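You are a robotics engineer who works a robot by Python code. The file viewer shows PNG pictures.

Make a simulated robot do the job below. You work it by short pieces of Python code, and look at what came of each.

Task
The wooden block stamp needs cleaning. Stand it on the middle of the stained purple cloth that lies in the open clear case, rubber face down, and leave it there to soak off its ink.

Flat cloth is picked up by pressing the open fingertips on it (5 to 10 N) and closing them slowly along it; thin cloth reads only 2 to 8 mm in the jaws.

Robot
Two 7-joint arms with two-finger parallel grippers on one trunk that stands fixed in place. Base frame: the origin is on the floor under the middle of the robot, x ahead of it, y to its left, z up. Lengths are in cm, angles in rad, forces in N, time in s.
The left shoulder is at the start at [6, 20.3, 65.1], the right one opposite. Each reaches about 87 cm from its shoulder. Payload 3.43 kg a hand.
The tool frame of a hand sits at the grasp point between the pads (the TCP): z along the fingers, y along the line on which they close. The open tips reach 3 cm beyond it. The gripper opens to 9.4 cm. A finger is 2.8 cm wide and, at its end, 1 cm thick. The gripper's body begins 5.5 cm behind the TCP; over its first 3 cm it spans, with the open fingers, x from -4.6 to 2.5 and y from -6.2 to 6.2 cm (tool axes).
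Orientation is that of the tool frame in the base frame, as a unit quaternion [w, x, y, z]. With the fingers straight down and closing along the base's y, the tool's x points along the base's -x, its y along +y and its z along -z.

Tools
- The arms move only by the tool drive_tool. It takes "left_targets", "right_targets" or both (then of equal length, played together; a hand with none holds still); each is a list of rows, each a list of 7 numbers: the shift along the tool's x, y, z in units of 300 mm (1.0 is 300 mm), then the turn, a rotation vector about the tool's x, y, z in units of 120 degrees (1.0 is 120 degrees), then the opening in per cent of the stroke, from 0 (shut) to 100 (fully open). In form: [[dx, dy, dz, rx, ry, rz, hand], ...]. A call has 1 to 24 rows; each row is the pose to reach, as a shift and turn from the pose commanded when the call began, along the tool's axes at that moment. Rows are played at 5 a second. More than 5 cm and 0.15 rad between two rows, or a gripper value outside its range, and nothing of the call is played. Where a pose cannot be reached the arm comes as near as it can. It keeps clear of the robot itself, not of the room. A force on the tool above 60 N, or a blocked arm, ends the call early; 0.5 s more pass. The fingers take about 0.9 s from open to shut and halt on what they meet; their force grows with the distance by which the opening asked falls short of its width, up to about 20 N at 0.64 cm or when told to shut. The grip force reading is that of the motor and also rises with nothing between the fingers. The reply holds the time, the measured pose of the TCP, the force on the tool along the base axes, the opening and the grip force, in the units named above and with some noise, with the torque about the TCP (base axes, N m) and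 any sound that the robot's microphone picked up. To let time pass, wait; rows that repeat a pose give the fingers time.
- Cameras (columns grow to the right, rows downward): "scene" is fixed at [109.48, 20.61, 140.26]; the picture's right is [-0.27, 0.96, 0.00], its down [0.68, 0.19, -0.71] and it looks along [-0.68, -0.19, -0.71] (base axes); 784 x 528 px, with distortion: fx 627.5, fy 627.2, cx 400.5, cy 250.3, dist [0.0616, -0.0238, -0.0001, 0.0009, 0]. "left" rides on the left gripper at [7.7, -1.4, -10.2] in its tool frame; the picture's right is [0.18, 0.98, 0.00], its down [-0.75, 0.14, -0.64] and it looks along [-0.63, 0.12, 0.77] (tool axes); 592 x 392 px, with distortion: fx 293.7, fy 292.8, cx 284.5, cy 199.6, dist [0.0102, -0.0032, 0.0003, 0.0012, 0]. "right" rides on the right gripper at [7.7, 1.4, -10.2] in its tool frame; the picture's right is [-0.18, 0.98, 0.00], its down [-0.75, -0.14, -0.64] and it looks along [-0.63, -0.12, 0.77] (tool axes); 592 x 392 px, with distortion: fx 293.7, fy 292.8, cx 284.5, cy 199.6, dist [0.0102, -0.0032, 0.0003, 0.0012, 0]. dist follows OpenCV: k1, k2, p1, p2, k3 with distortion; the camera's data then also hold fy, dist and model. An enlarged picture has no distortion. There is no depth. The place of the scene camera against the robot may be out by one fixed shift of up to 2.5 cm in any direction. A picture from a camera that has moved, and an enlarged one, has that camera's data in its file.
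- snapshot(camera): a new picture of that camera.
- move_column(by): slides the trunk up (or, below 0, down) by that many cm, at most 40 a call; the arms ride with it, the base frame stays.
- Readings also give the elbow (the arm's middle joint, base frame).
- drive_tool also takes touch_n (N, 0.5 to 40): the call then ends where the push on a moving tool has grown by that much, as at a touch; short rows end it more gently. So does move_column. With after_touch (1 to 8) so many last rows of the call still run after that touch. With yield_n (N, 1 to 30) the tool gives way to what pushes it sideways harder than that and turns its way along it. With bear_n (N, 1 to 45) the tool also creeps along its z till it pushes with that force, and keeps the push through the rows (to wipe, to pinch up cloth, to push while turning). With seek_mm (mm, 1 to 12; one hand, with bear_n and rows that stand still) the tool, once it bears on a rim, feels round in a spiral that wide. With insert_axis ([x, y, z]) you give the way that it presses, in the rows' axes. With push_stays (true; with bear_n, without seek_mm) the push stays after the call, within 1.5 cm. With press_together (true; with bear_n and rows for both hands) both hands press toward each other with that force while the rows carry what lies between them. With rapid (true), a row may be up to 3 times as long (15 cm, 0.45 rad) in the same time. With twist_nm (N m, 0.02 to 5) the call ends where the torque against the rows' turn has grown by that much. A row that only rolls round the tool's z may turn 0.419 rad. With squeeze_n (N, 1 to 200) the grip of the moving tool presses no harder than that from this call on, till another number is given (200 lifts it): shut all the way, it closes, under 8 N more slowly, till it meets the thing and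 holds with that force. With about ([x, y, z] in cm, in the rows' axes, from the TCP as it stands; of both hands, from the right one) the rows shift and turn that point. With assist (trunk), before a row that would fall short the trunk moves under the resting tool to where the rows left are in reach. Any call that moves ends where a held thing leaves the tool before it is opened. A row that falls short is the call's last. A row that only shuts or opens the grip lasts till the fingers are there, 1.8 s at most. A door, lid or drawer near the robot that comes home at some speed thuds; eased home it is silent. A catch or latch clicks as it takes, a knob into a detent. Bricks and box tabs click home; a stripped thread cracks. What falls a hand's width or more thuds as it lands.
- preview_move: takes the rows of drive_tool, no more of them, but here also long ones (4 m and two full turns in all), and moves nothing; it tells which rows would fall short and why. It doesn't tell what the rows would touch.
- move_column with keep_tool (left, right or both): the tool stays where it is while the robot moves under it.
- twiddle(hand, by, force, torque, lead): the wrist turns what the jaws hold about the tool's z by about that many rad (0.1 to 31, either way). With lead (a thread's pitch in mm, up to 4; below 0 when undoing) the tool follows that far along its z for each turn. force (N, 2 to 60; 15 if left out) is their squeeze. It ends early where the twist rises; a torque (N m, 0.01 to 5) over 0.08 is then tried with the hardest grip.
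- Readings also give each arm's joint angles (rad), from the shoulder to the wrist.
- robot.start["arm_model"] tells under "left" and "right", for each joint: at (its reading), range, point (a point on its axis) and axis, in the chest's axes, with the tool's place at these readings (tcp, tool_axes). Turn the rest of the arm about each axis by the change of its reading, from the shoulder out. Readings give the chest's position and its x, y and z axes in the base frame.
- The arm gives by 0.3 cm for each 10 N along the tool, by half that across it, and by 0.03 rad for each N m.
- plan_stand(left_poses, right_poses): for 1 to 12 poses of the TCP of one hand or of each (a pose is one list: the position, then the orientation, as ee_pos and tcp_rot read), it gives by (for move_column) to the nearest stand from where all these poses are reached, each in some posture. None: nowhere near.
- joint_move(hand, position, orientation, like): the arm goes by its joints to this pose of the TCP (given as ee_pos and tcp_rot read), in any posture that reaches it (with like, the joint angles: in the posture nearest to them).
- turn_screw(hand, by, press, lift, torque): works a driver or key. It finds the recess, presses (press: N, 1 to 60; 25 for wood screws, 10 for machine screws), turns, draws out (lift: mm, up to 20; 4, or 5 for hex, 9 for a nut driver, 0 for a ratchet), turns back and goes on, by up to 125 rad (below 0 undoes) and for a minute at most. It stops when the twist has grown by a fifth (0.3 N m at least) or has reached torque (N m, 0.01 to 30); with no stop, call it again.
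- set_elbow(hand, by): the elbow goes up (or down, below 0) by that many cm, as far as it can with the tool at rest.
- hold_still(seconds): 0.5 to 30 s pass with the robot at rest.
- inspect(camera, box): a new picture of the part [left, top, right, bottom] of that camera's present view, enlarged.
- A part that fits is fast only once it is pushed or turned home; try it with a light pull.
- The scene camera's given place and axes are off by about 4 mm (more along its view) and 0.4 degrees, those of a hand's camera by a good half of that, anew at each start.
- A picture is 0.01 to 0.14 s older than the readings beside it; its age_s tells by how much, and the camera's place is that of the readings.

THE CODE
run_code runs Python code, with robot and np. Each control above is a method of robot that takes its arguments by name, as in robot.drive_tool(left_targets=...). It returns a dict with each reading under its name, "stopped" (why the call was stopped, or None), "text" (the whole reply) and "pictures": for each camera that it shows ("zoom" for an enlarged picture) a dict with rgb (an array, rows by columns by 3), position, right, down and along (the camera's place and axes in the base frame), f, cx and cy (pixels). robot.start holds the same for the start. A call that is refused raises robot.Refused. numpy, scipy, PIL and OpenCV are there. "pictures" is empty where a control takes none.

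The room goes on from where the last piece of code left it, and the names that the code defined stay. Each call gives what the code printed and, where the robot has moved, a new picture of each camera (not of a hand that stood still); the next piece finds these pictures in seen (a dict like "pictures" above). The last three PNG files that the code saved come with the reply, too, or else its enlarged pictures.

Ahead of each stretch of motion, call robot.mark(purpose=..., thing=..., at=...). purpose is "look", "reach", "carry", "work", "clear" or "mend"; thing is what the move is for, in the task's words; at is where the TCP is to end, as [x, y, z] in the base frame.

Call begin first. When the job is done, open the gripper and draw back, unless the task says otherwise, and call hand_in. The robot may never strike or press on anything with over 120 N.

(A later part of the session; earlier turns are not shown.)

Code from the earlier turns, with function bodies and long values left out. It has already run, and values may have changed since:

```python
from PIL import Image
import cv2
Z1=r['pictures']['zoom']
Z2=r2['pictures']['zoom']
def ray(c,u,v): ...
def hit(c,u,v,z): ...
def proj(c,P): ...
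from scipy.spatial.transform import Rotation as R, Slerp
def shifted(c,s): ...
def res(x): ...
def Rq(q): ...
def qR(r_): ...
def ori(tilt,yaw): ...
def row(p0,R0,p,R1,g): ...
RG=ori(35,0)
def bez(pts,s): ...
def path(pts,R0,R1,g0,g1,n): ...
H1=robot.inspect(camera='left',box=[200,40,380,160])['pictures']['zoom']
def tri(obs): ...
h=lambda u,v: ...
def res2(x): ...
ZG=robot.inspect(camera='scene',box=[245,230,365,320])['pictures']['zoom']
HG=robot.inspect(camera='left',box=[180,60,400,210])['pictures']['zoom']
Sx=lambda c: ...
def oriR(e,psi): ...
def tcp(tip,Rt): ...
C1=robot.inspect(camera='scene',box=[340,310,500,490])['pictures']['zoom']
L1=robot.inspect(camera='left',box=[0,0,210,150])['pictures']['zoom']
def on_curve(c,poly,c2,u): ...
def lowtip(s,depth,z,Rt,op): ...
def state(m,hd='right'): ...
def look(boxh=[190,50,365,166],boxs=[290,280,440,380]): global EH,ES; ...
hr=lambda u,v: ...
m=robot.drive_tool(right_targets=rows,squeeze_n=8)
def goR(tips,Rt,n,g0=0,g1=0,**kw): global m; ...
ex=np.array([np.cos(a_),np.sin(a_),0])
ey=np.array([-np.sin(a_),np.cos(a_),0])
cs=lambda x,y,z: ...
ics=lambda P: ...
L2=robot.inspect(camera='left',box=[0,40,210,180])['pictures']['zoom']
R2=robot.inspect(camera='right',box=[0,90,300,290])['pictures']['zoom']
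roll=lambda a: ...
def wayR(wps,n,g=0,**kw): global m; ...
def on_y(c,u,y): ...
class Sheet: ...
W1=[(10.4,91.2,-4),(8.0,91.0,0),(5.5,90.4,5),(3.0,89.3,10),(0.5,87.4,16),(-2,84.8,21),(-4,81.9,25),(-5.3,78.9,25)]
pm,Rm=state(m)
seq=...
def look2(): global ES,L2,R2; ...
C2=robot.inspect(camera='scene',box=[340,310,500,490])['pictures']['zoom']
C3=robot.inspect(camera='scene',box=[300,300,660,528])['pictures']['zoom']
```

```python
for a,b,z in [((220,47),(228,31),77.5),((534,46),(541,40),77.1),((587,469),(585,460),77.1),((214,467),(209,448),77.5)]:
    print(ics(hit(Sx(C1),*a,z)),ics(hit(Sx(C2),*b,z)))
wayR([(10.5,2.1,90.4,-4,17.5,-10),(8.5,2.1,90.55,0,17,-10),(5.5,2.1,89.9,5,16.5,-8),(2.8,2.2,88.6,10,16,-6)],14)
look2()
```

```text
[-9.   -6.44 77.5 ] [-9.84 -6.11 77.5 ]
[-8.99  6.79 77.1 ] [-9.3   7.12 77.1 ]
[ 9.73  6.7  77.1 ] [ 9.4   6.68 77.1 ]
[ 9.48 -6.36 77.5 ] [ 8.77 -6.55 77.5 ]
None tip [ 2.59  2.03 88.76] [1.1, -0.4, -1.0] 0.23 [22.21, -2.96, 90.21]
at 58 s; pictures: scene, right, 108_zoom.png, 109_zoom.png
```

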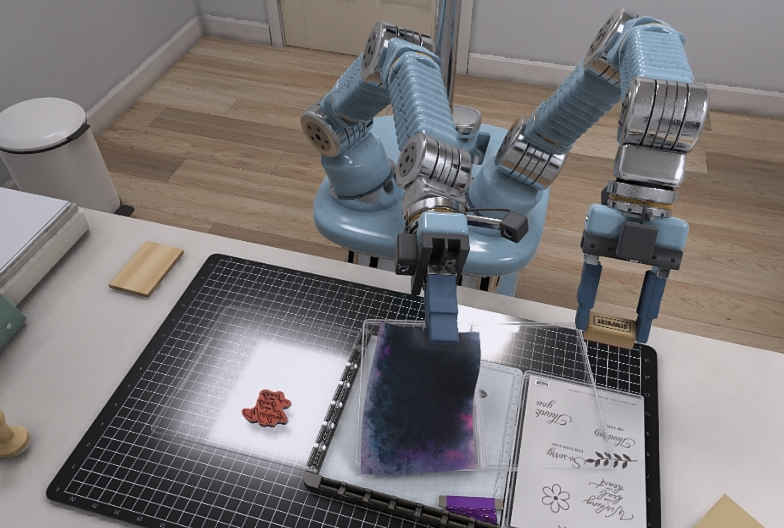

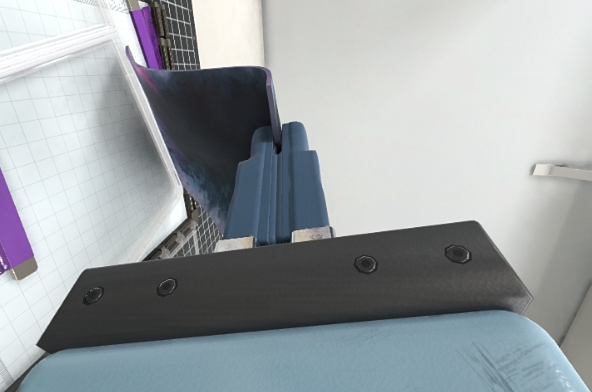

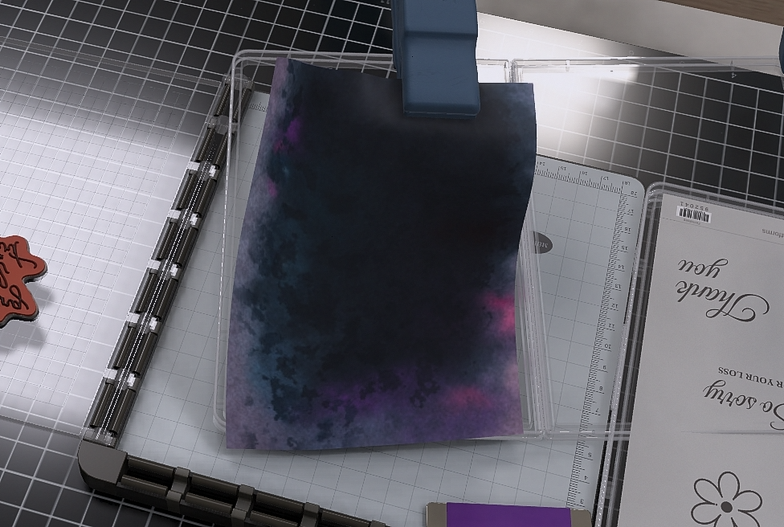

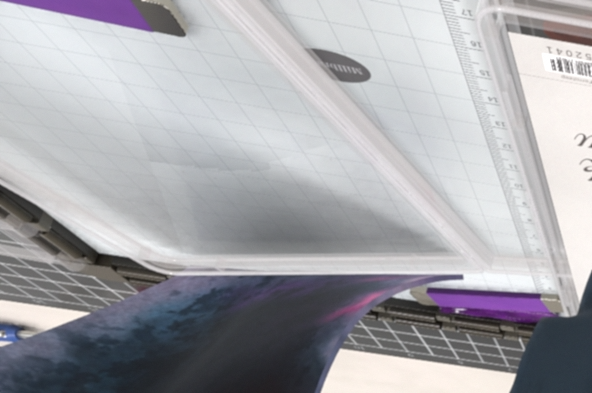

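```python
wayR([(2.6,2,88.7,10,16,-6),(0.3,2.2,86.9,16,16,-5),(-2.2,2.35,84.3,21,16,-4),(-4.0,2.4,81.7,25,16,-3),(-5.0,2.4,79.9,25,16,-3)],16)
look2()
R2=robot.inspect(camera='right',box=[130,0,430,200])['pictures']['zoom']
```

```text
None tip [-5.04  2.54 79.74] [0.2, 0.4, -0.5] 0.23 [16.43, -4.15, 94.06]
at 61 s; pictures: scene, right, 113_zoom.png, 114_zoom.png, 115_zoom.png
```

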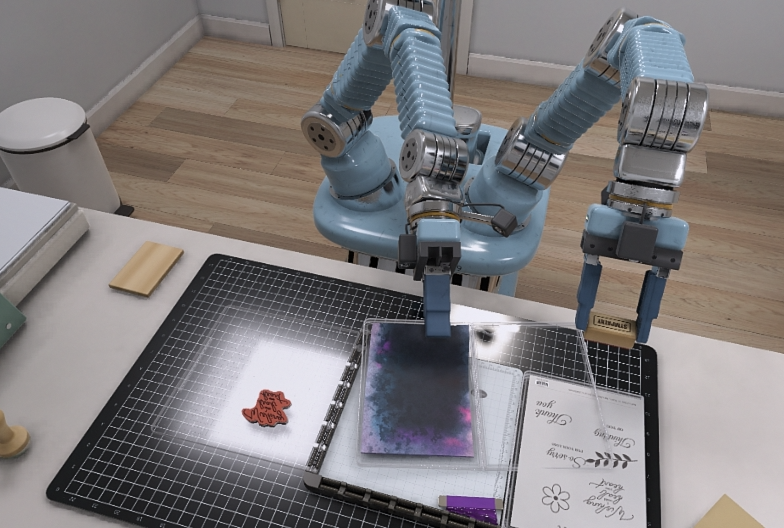

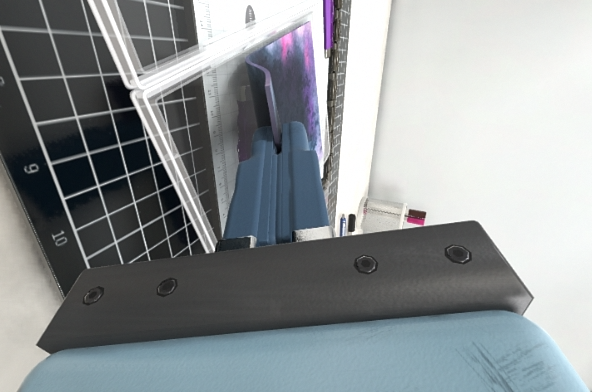

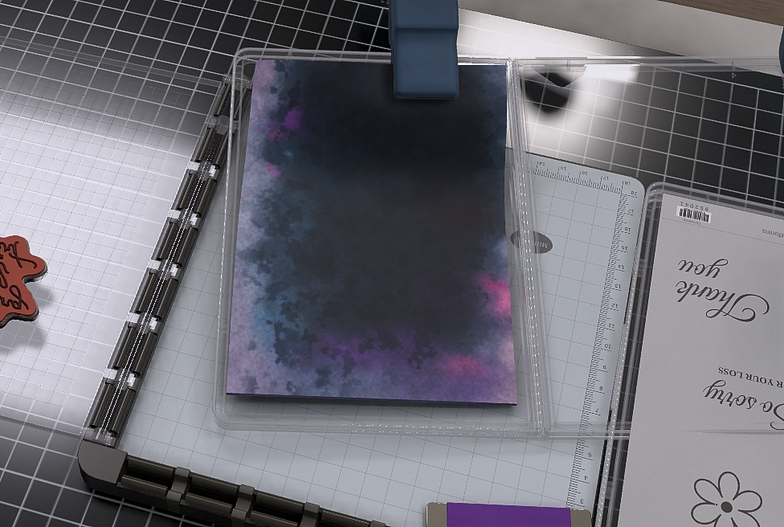

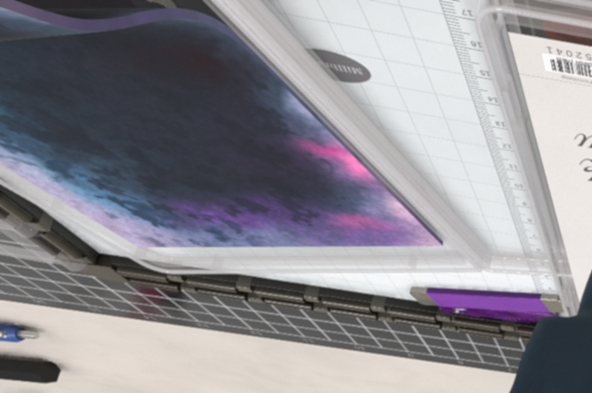

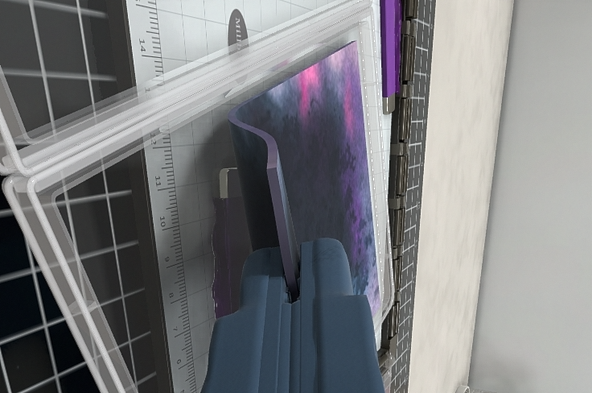

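```python
print(ics(hit(Sx(ES),227,393,77.2)),ics(hit(Sx(ES),516,403,76.7)))
wayR([(-5,2.5,79.7,25,16,-3),(-5.5,2.5,79.1,25,16,-3),(-5.85,2.5,78.6,25,16,-3)],5)
pm,Rm=state(m)
robot.mark(purpose='mend',thing='purple cloth',at=(pm-3.6*ex+[0,0,1.3]).tolist())
steps=[(0,0,14),(0,0,14),(0,0,14),(0.4,0.1,14),(1.2,0.35,14),(2.2,0.7,14),(3.1,1.05,14),(3.6,1.3,14)]
m=robot.drive_tool(right_targets=[[float(x) for x in row(pm,Rm,pm-a*ex+[0,0,b],Rm,g)] for a,b,g in steps]);print(m['stopped'],m['right_gripper_width'],m['right_contact_force'])
look2()
R2=robot.inspect(camera='right',box=[130,0,430,200])['pictures']['zoom']
```

```text
[ 7.49 -6.25 77.2 ] [ 8.    5.54 76.7 ]
None tip [-5.79  2.49 78.51] [0.6, -0.4, -0.7] 0.23 [15.39, -3.97, 93.8]
None 1.35 [-0.3, -0.2, 0.1]
at 65 s; pictures: scene, right, 120_zoom.png, 121_zoom.png, 122_zoom.png
```

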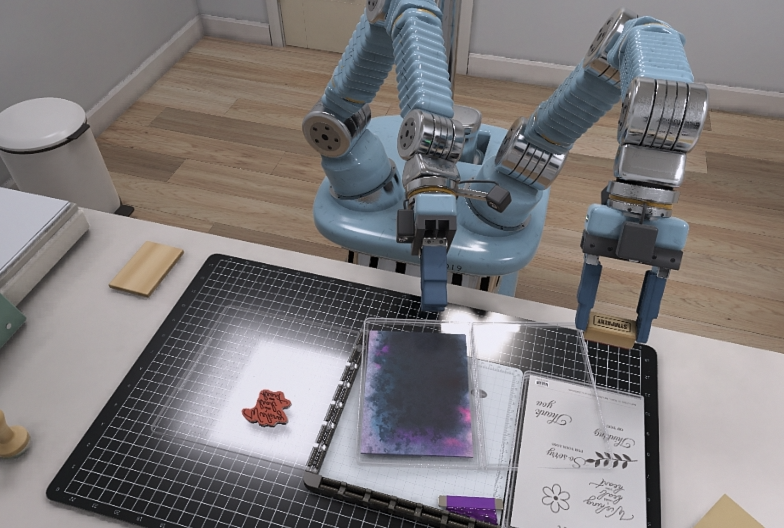

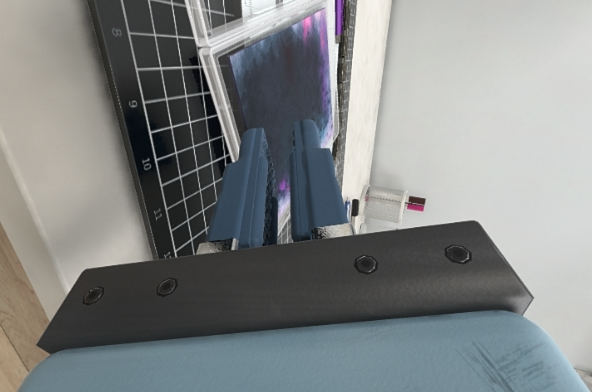

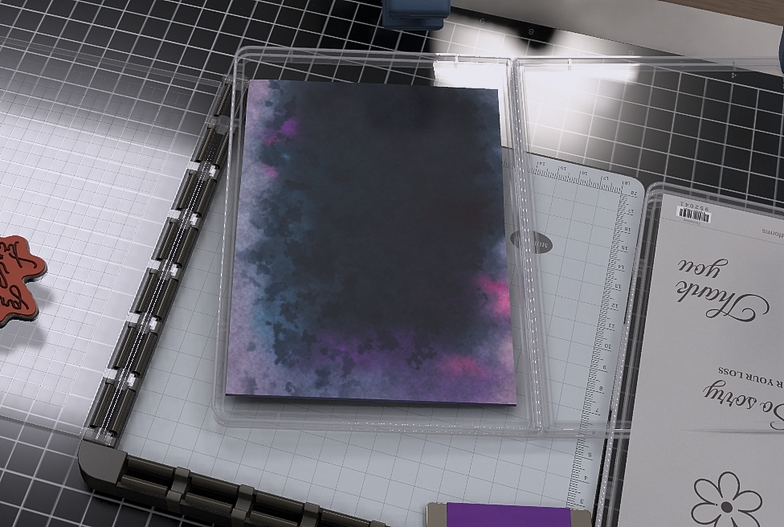

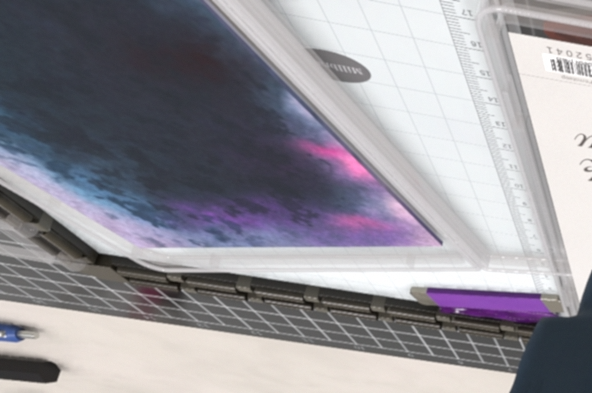

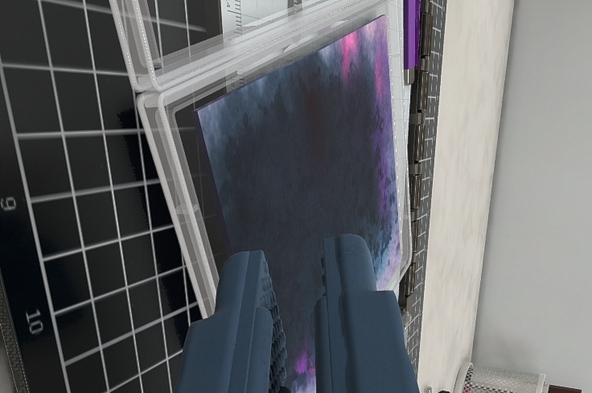

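```python
F1=robot.inspect(camera='scene',box=[345,318,490,470])['pictures']['zoom']
F2=robot.inspect(camera='right',box=[200,0,380,120])['pictures']['zoom']
F3=robot.inspect(camera='right',box=[220,130,380,245])['pictures']['zoom']
from scipy.ndimage import map_coordinates,gaussian_filter
def projN(c,P):
    q=P-np.array(c['position']);z=q@c['along'];return c['f']*(q@c['right'])/z+c['cx'],c['f']*(q@c['down'])/z+c['cy']
def patch(c,P):
    u,v=projN(c,P);ok=(u.min()>0)&(v.min()>0)&(u.max()<c['rgb'].shape[1]-1)&(v.max()<c['rgb'].shape[0]-1)
    return np.stack([gaussian_filter(map_coordinates(c['rgb'][...,k].astype(float),[v,u],order=1),1.5) for k in range(3)],-1),ok
def zat(ca,cb,x,y,r=1.0):
    gx,gy=np.meshgrid(np.linspace(-r,r,41),np.linspace(-r,r,41));best=(-1,0,0)
    P0=cs(x,y,0)+gx[...,None]*ex+gy[...,None]*ey
    n=np.cross(cs(x,y,77)-ca['position'],cs(x,y,77)-cb['position']);n/=np.linalg.norm(n)
    for z in np.arange(76.3,77.7,0.02):
        P=P0+[0,0,z];a,ok=patch(ca,P);a=np.log(a+10);a-=a.mean((0,1))
        for e in np.arange(-.3,.31,.1):
            b,ok2=patch(cb,P+e*n)
            if not(ok and ok2): continue
            b=np.log(b+10);b-=b.mean((0,1));best=max(best,((a*b).sum()/np.sqrt((a*a).sum()*(b*b).sum()),z,e))
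    return np.array(best)
for x,y in [(-6.8,4.6),(-3,4.6),(0,4.6),(3,4.5),(6,4),(5.5,0)]: print(x,y,'R',zat(Sx(F1),F2,x,y),'L',zat(Sx(F1),L2,x,y))
for x,y in [(-5,-3.7),(0,-4.5),(3,-4.5),(6,-4.5),(3,-2)]: print(x,y,'R',zat(Sx(F1),F3,x,y,.7),'L',zat(Sx(F1),L2,x,y))
CN=np.array([hit(Sx(ES),*u,z) for u,z in [((249,80),77.25),((497,89),76.72),((516,403),76.72),((226,394),77.25)]]);print([ics(p) for p in CN],CN.mean(0))
```

```text
-6.8 4.6 R [ 0.98 76.96  0.  ] L [-1  0  0]
-3 4.6 R [ 0.98 76.86  0.  ] L [-1  0  0]
0 4.6 R [ 0.99 76.76  0.1 ] L [ 0.99 76.76 -0.2 ]
3 4.5 R [ 0.99 76.7   0.1 ] L [ 0.99 76.72 -0.2 ]
6 4 R [ 0.99 76.68  0.1 ] L [ 0.99 76.7  -0.2 ]
5.5 0 R [ 0.98 76.82  0.1 ] L [ 0.98 76.88 -0.2 ]
-5 -3.7 R [ 0.82 77.22  0.  ] L [-1  0  0]
0 -4.5 R [ 0.28 77.58  0.3 ] L [-1  0  0]
3 -4.5 R [ 0.45 77.26  0.2 ] L [ 0.98 77.12 -0.2 ]
6 -4.5 R [-1  0  0] L [ 0.98 77.06 -0.2 ]
3 -2 R [-1  0  0] L [ 0.98 77.04 -0.2 ]
[array([-8.41, -5.45, 77.25]), array([-7.94,  6.37, 76.72]), array([ 8.01,  5.54, 76.72]), array([ 7.56, -6.29, 77.25])] [71.54 13.53 76.98]
at 65 s; pictures: 124_zoom.png, 125_zoom.png, 126_zoom.png
```

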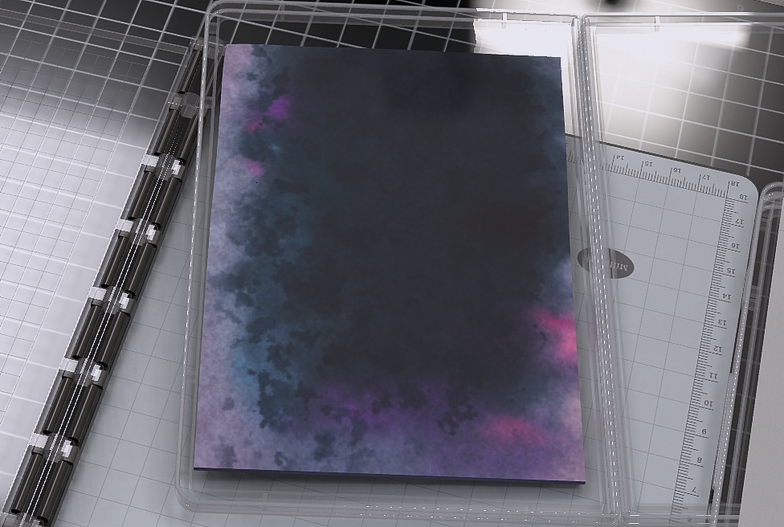

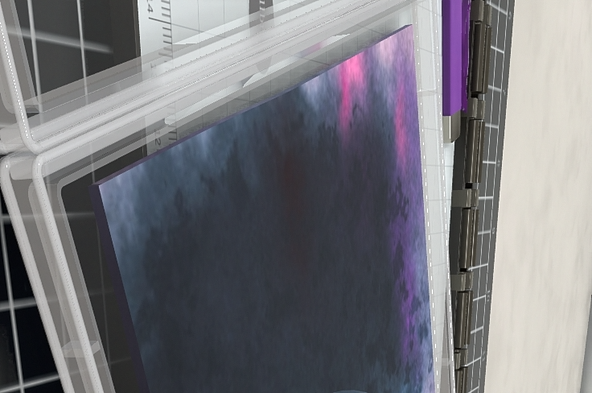

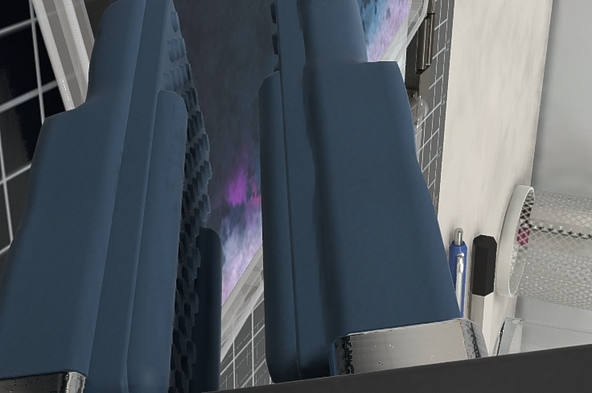

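```python
nrm=0.02*ex+0.043*ey+[0,0,1];nrm/=np.linalg.norm(nrm)
Rt=R.from_rotvec(np.cross([0,0,1],nrm));RGm=Rq([0.3,0.001,0.954,0.003])
MID=np.array([71.54,13.53,76.99]);OFF=np.array([-1.13,0.07,3.68])
PL=MID+Rt.apply(OFF);RP=Rt*RGm
pL,RL=state(m,'left');pm,Rm=state(m)
lrows=path([pL,pL,PL+[-1,2,5],PL+[0,0,0.55]],RL,RP,0,0,20)
PARK=np.array([46,-16,88.])
rrows=path([pm,pm-5*ex+[0,0,5],PARK,PARK],Rm,oriR(30,10),14,100,20)
pv=robot.preview_move(left_targets=lrows,right_targets=rrows)['text'];print(pv)
if 'every row' in pv:
    robot.mark(purpose='carry',thing='wooden block stamp',at=PL.tolist())
    m=robot.drive_tool(left_targets=lrows,right_targets=rrows);print(m['text'],PL)
    print((state(m,'left')[1]*RP.inv()).as_rotvec(degrees=True))
    G1=robot.inspect(camera='scene',box=[345,335,490,440])['pictures']['zoom']
    G2=robot.inspect(camera='left',box=[140,0,440,200])['pictures']['zoom']
```

```text
every row is in reach
time: 70.0
left_ee_pos: [70.4, 13.79, 81.39]
left_tcp_rot: [0.296, -0.007, 0.955, -0.023]
left_contact_force: [0.5, -0.6, -0.1]
left_moment: [-0.01, 0.0, 0.0]
left_gripper_width: 5.12
left_finger_force: 13.4
left_joint angles: [-0.286, 0.646, 0.051, 0.909, -0.513, 1.108, 0.346]
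left_elbow: [28.57, 22.52, 90.86]
right_ee_pos: [46.15, -16.02, 87.85]
right_tcp_rot: [0.321, 0.554, 0.666, 0.383]
right_contact_force: [-0.5, -0.8, 0.1]
right_moment: [0.04, 0.01, -0.03]
right_gripper_width: 9.32
right_finger_force: 0.1
right_joint angles: [-2.182, 0.668, -2.267, 2.066, 0.803, 0.553, 0.799]
right_elbow: [-2.94, -13.37, 97.36]
left joints allow a turn about the tool's z of: [3.491, -2.967]
right joints allow a turn about the tool's z of: [0.698, -3.84]
trunk travel left (down, up): [-20.6, 4.4]
chest position: [0.14, -0.05, 65.12]
chest axes: [[1.0, 0.0, -0.0021], [0.0, 1.0, -0.0002], [0.0021, 0.0002, 1.0]] [70.43 13.77 80.67]
[-0.43  0.11 -0.02]
at 70 s; pictures: scene, right, left, 129_zoom.png, 130_zoom.png
```

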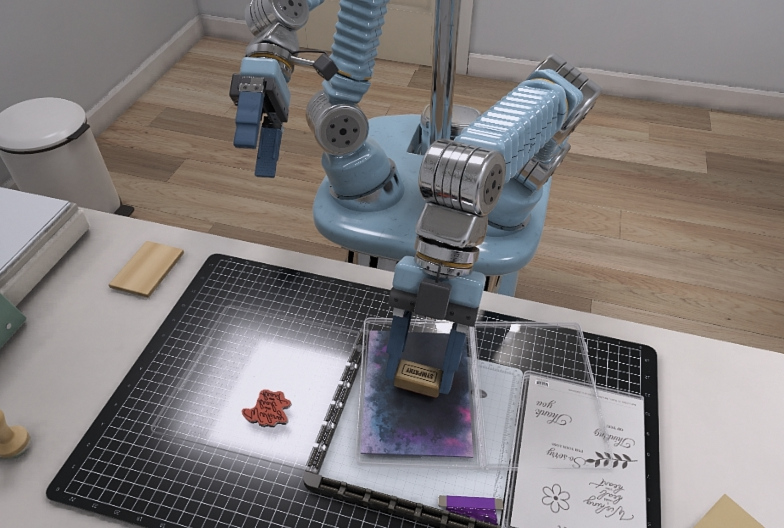

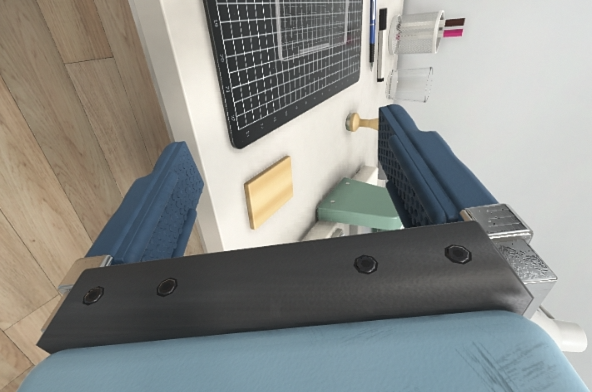

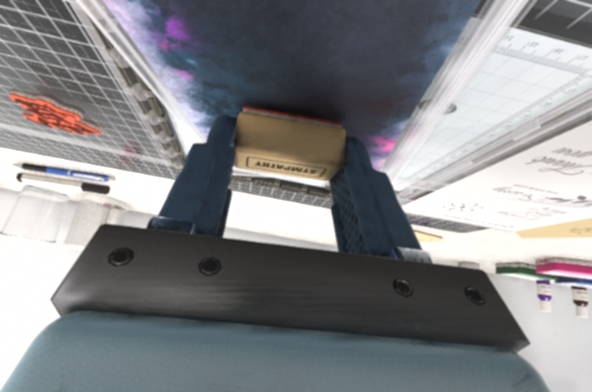

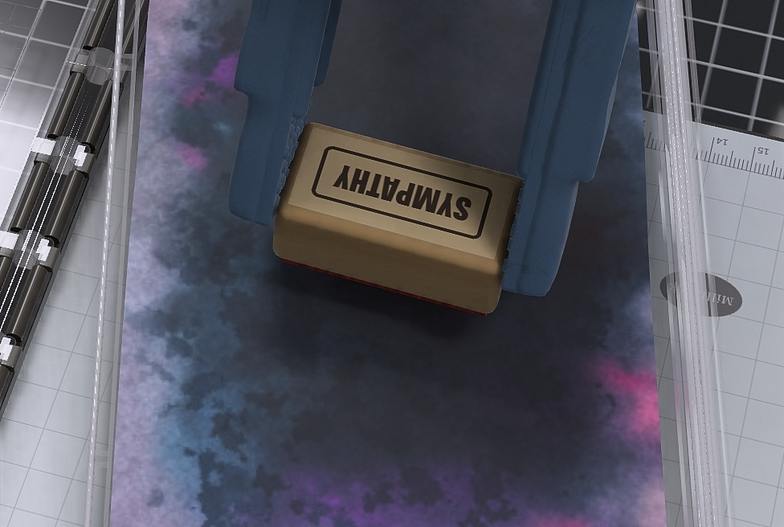

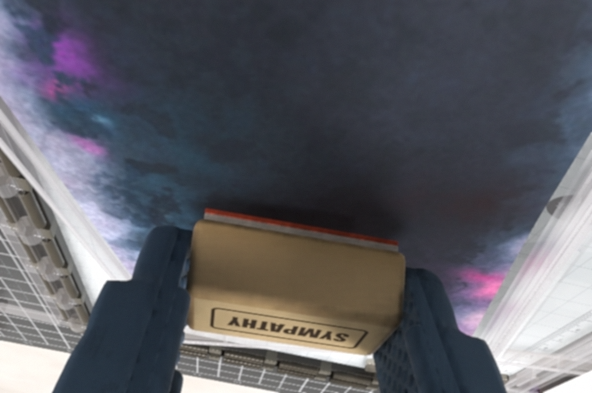

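```python
pts=[]
for x,y in [(-4,-3.7),(-3,-4.3),(-1.8,-4.3),(-2,-3),(-1,-3.5),(3,4.6),(0,4.8),(-3,4.2)]:
    r_=zat(Sx(F1),G2,x,y,.6);print(x,y,r_)
    if r_[0]>.85: pts.append((x,y,r_[1]))
pts=np.array(pts);co=np.linalg.lstsq(np.c_[np.ones(len(pts)),pts[:,1]],pts[:,2]+0.02*pts[:,0],rcond=None)[0];print(co*1000)
def ztop(ca,cb,c,n_):
    gx,gy=np.meshgrid(np.linspace(-.9,.9,61),np.linspace(-2,2,131));best=(-1,0,0)
    P0=np.stack([c[0]+gx,c[1]+gy,-(n_[0]*gx+n_[1]*gy)],-1)
    n=np.cross(c-ca['position'],c-cb['position']);n/=np.linalg.norm(n)
    for z in np.arange(c[2]-.5,c[2]+.5,0.01):
        P=P0+[0,0,z];a,ok=patch(ca,P);a=np.log(a+10);a-=a.mean((0,1))
        for e in np.arange(-.3,.31,.04):
            b,ok2=patch(cb,P+e*n);b=np.log(b+10);b-=b.mean((0,1));best=max(best,((a*b).sum()/np.sqrt((a*a).sum()*(b*b).sum()),z,e))
    return np.array(best)
print('top now',ztop(Sx(G1),G2,np.array([71.55,13.65,80.1]),nrm))
print('top at grasp',ztop(Sx(ZG),HG,np.array([60.95,-4.85,78.04]),[0,0,1]),'top before',ztop(Sx(Z1),H1,np.array([60.95,-4.85,78.04]),[0,0,1]))
print([robot.snapshot(camera='left').get('left_ee_pos') for i in range(2)])
```

```text
-4 -3.7 [ 0.97 77.32 -0.2 ]
-3 -4.3 [ 0.99 77.34 -0.2 ]
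-1.8 -4.3 [ 0.99 77.3  -0.2 ]
-2 -3 [ 0.97 77.26 -0.2 ]
-1 -3.5 [ 0.94 77.26 -0.2 ]
3 4.6 [ 0.97 76.8  -0.2 ]
0 4.8 [ 0.98 76.86 -0.2 ]
-3 4.2 [ 0.75 76.94 -0.3 ]
[77076.1    -45.88]
top now [ 0.96 80.16 -0.18]
top at grasp [ 0.96 77.96 -0.22] top before [ 0.96 78.06 -0.1 ]
[None, None]
at 70 s; pictures: none, as the robot has not moved
```

```python
pL,RL=state(m,'left')
rows=[[float(x) for x in row(pL,RL,pL-[0,0,d],RL,0)] for d in (.12,.25,.36,.44,.5,.53)]
robot.mark(purpose='carry',thing='wooden block stamp',at=(pL-[0,0,.53]).tolist())
m=robot.drive_tool(left_targets=rows,touch_n=2);print(m['stopped'],m['left_ee_pos'],m['left_contact_force'])
def gap():
    global G1,G2
    G1=robot.inspect(camera='scene',box=[345,335,490,440])['pictures']['zoom']
    G2=robot.inspect(camera='left',box=[140,0,440,200])['pictures']['zoom']
    pts=np.array([(x,y,*zat(Sx(F1),G2,x,y,.6)) for x,y in [(-4,-3.7),(-3,-4.3),(-1.8,-4.3),(3,4.8),(0,4.8)]]);print(pts)
    co=np.linalg.lstsq(np.c_[np.ones(len(pts)),pts[:,1]],pts[:,3]+0.02*pts[:,0],rcond=None)[0]
    t=ztop(Sx(G1),G2,np.array([71.55,13.65,79.6]),nrm);print(co,t,'gap',t[1]-2.41-co[0])
gap()
```

```text
None [70.35, 13.67, 80.83] [0.2, -0.1, 0.3]
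[[-4.   -3.7   0.96 77.18 -0.2 ]
 [-3.   -4.3   0.99 77.2  -0.2 ]
 [-1.8  -4.3   0.98 77.16 -0.2 ]
 [ 3.    4.8   0.96 76.64 -0.2 ]
 [ 0.    4.8   0.98 76.7  -0.2 ]]
[76.93 -0.05] [ 0.96 79.46 -0.14] gap 0.12277219493799407
at 72 s; pictures: scene, left, 135_zoom.png, 136_zoom.png
```

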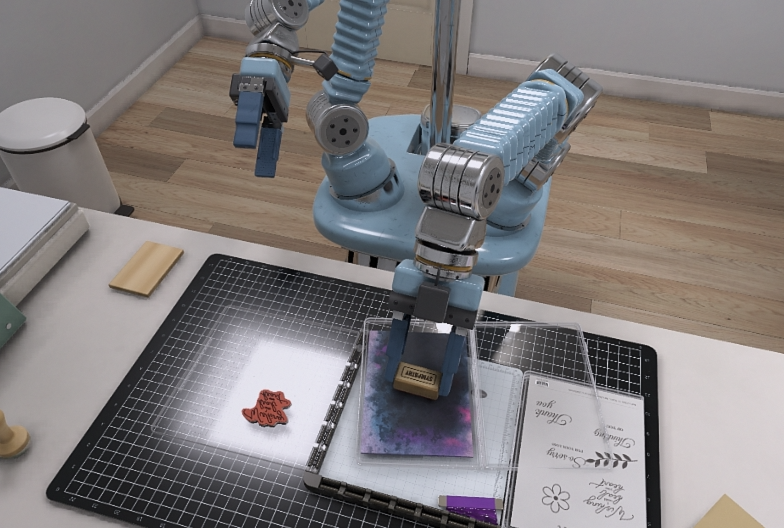

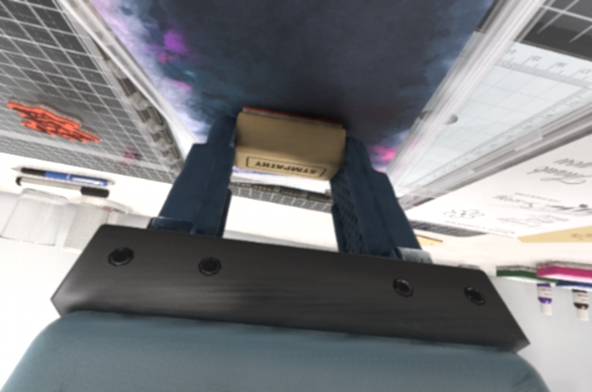

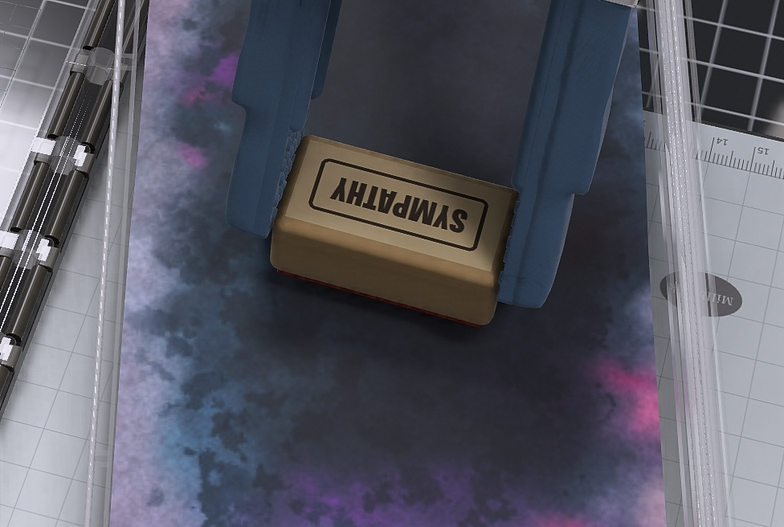

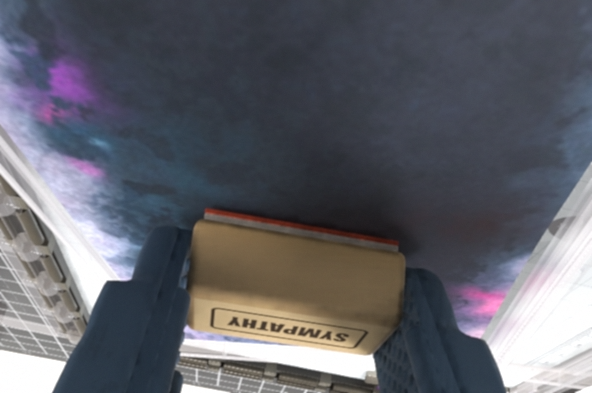

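```python
pL,RL=state(m,'left');END=np.array([57,20,92.])
robot.mark(purpose='clear',thing='wooden block stamp',at=END.tolist())
rows=[[0,0,0,0,0,0,g] for g in (57,63,72,80)]+path([pL,pL+[-2.5,0.2,6],END],RL,RG,82,100,12)
pv=robot.preview_move(left_targets=rows)['text'];print(pv)
if 'every row' in pv:
    m=robot.drive_tool(left_targets=rows);print(m['text'])
    K1=robot.inspect(camera='scene',box=[345,318,490,470])['pictures']['zoom']
    K2=robot.inspect(camera='scene',box=[345,335,490,440])['pictures']['zoom']
    K3=robot.inspect(camera='left',box=[120,40,360,200])['pictures']['zoom']
```

```text
every row is in reach
time: 76.2
left_ee_pos: [56.9, 20.05, 91.93]
left_tcp_rot: [0.3, -0.001, 0.954, -0.001]
left_contact_force: [0.0, 0.4, -0.5]
left_moment: [-0.01, -0.02, 0.01]
left_gripper_width: 9.33
left_finger_force: 0.0
left_joint angles: [-0.34, 0.222, 0.042, 1.197, -0.529, 1.257, 0.312]
left_elbow: [16.29, 27.98, 96.93]
right_ee_pos: [46.13, -15.99, 87.83]
right_tcp_rot: [0.321, 0.554, 0.666, 0.383]
right_contact_force: [0.2, 0.0, 0.4]
right_moment: [0.01, 0.01, -0.02]
right_gripper_width: 9.32
right_finger_force: 0.1
right_joint angles: [-2.182, 0.668, -2.265, 2.066, 0.803, 0.552, 0.799]
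right_elbow: [-2.74, -13.67, 97.81]
left joints allow a turn about the tool's z of: [3.316, -2.793]
trunk travel left (down, up): [-20.6, 4.4]
chest position: [0.1, -0.03, 65.12]
chest axes: [[1.0, 0.0, -0.0015], [0.0, 1.0, -0.0004], [0.0015, 0.0004, 1.0]]
at 76 s; pictures: scene, left, 140_zoom.png, 141_zoom.png, 142_zoom.png
```

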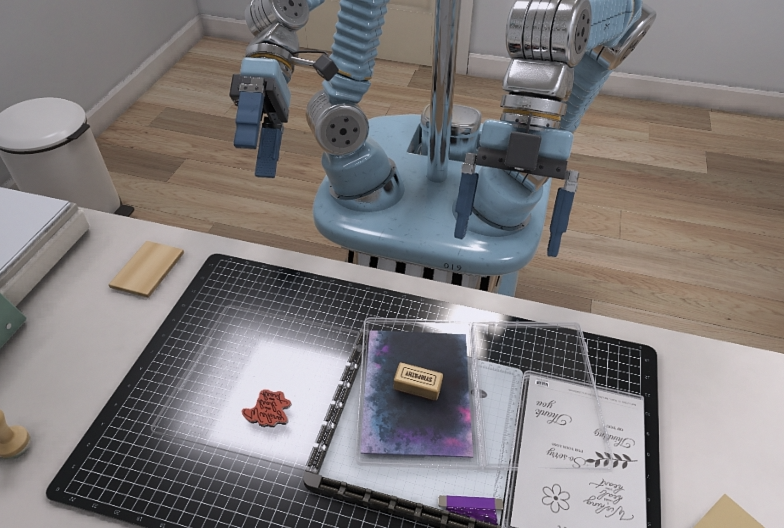

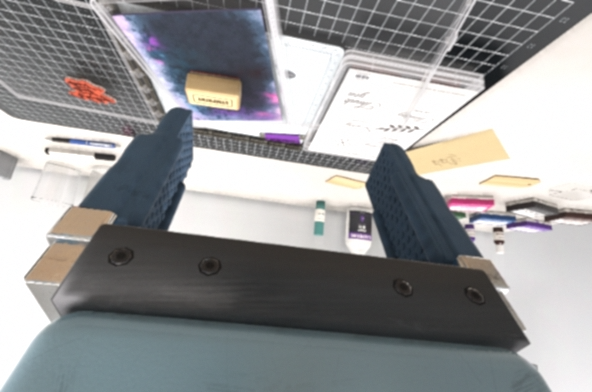

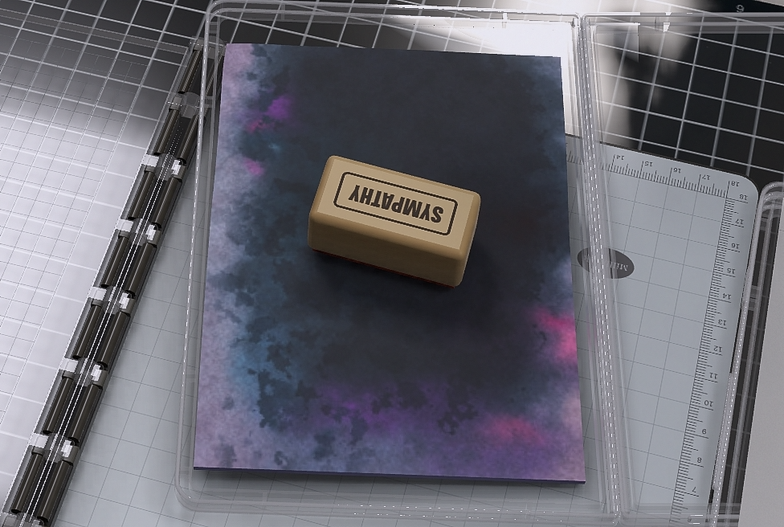

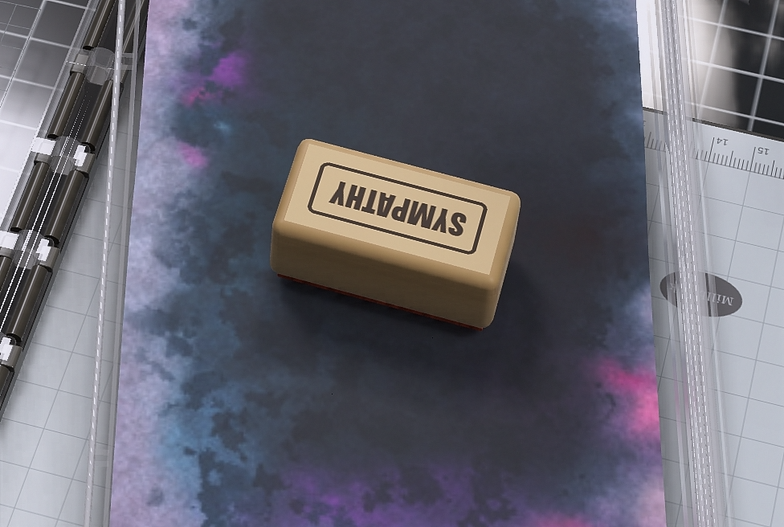

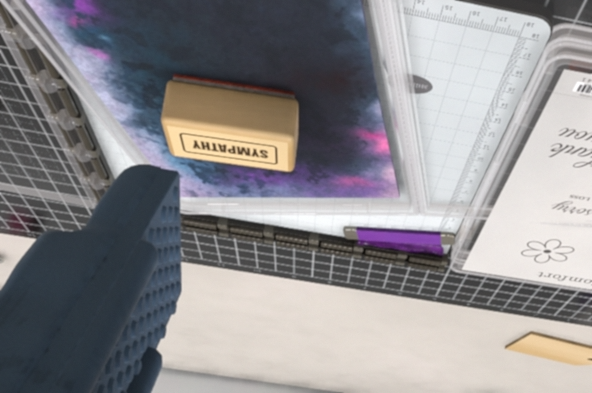

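```python
robot.hold_still(seconds=2)
K4=robot.inspect(camera='scene',box=[345,318,490,470])['pictures']['zoom']
gr=lambda c:cv2.cvtColor(c['rgb'],cv2.COLOR_RGB2GRAY).astype(np.float32)
print('stamp drift px',cv2.phaseCorrelate(gr(K1)[130:310,290:498],gr(K4)[130:310,290:498]))
top=np.mean([hit(Sx(K2),*u,79.4) for u in [(310,143),(510,194),(489,275),(285,221)]],0)
print('offset from middle',top-2.41*nrm-MID)
print('case corner shift',hit(Sx(K4),211,3,77.5)-hit(Sx(C1),220,47,77.5))
```

```text
stamp drift px ((-0.008181545615684627, -0.005743835166001077), 0.9893996305426452)
offset from middle [-0.09 -0.03  0.  ]
case corner shift [-1.2   0.12  0.  ]
at 78 s; pictures: scene, 145_zoom.png
```

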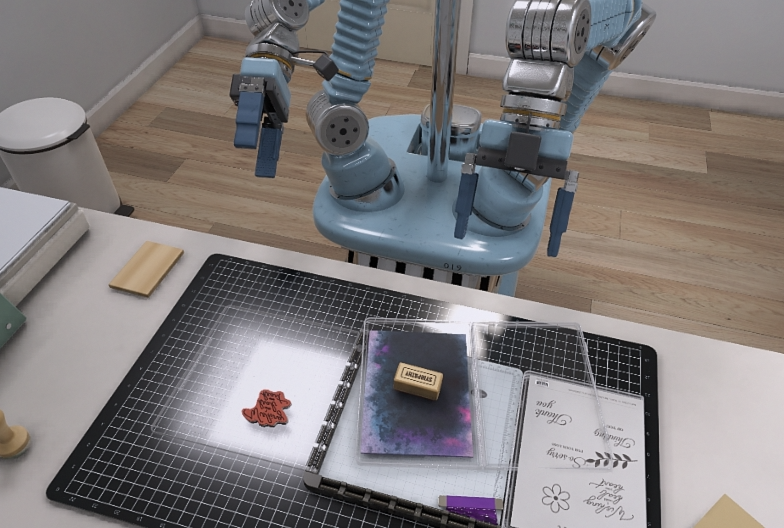

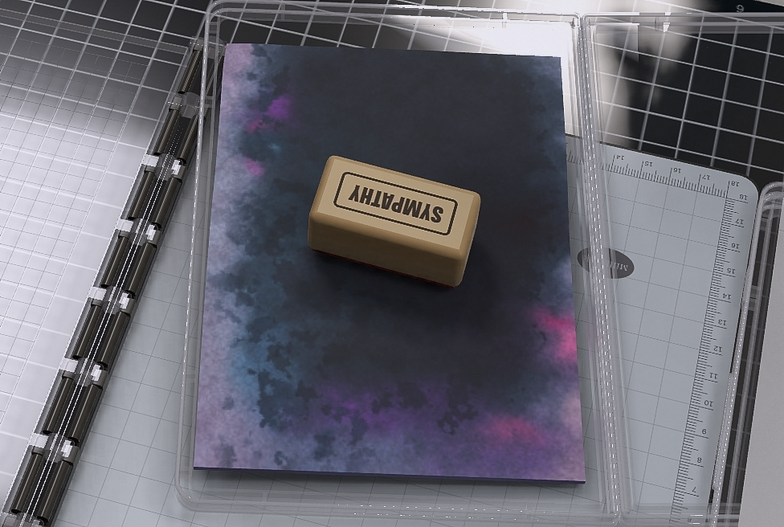

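Request:
hand_in()

```text
Handed in.
```

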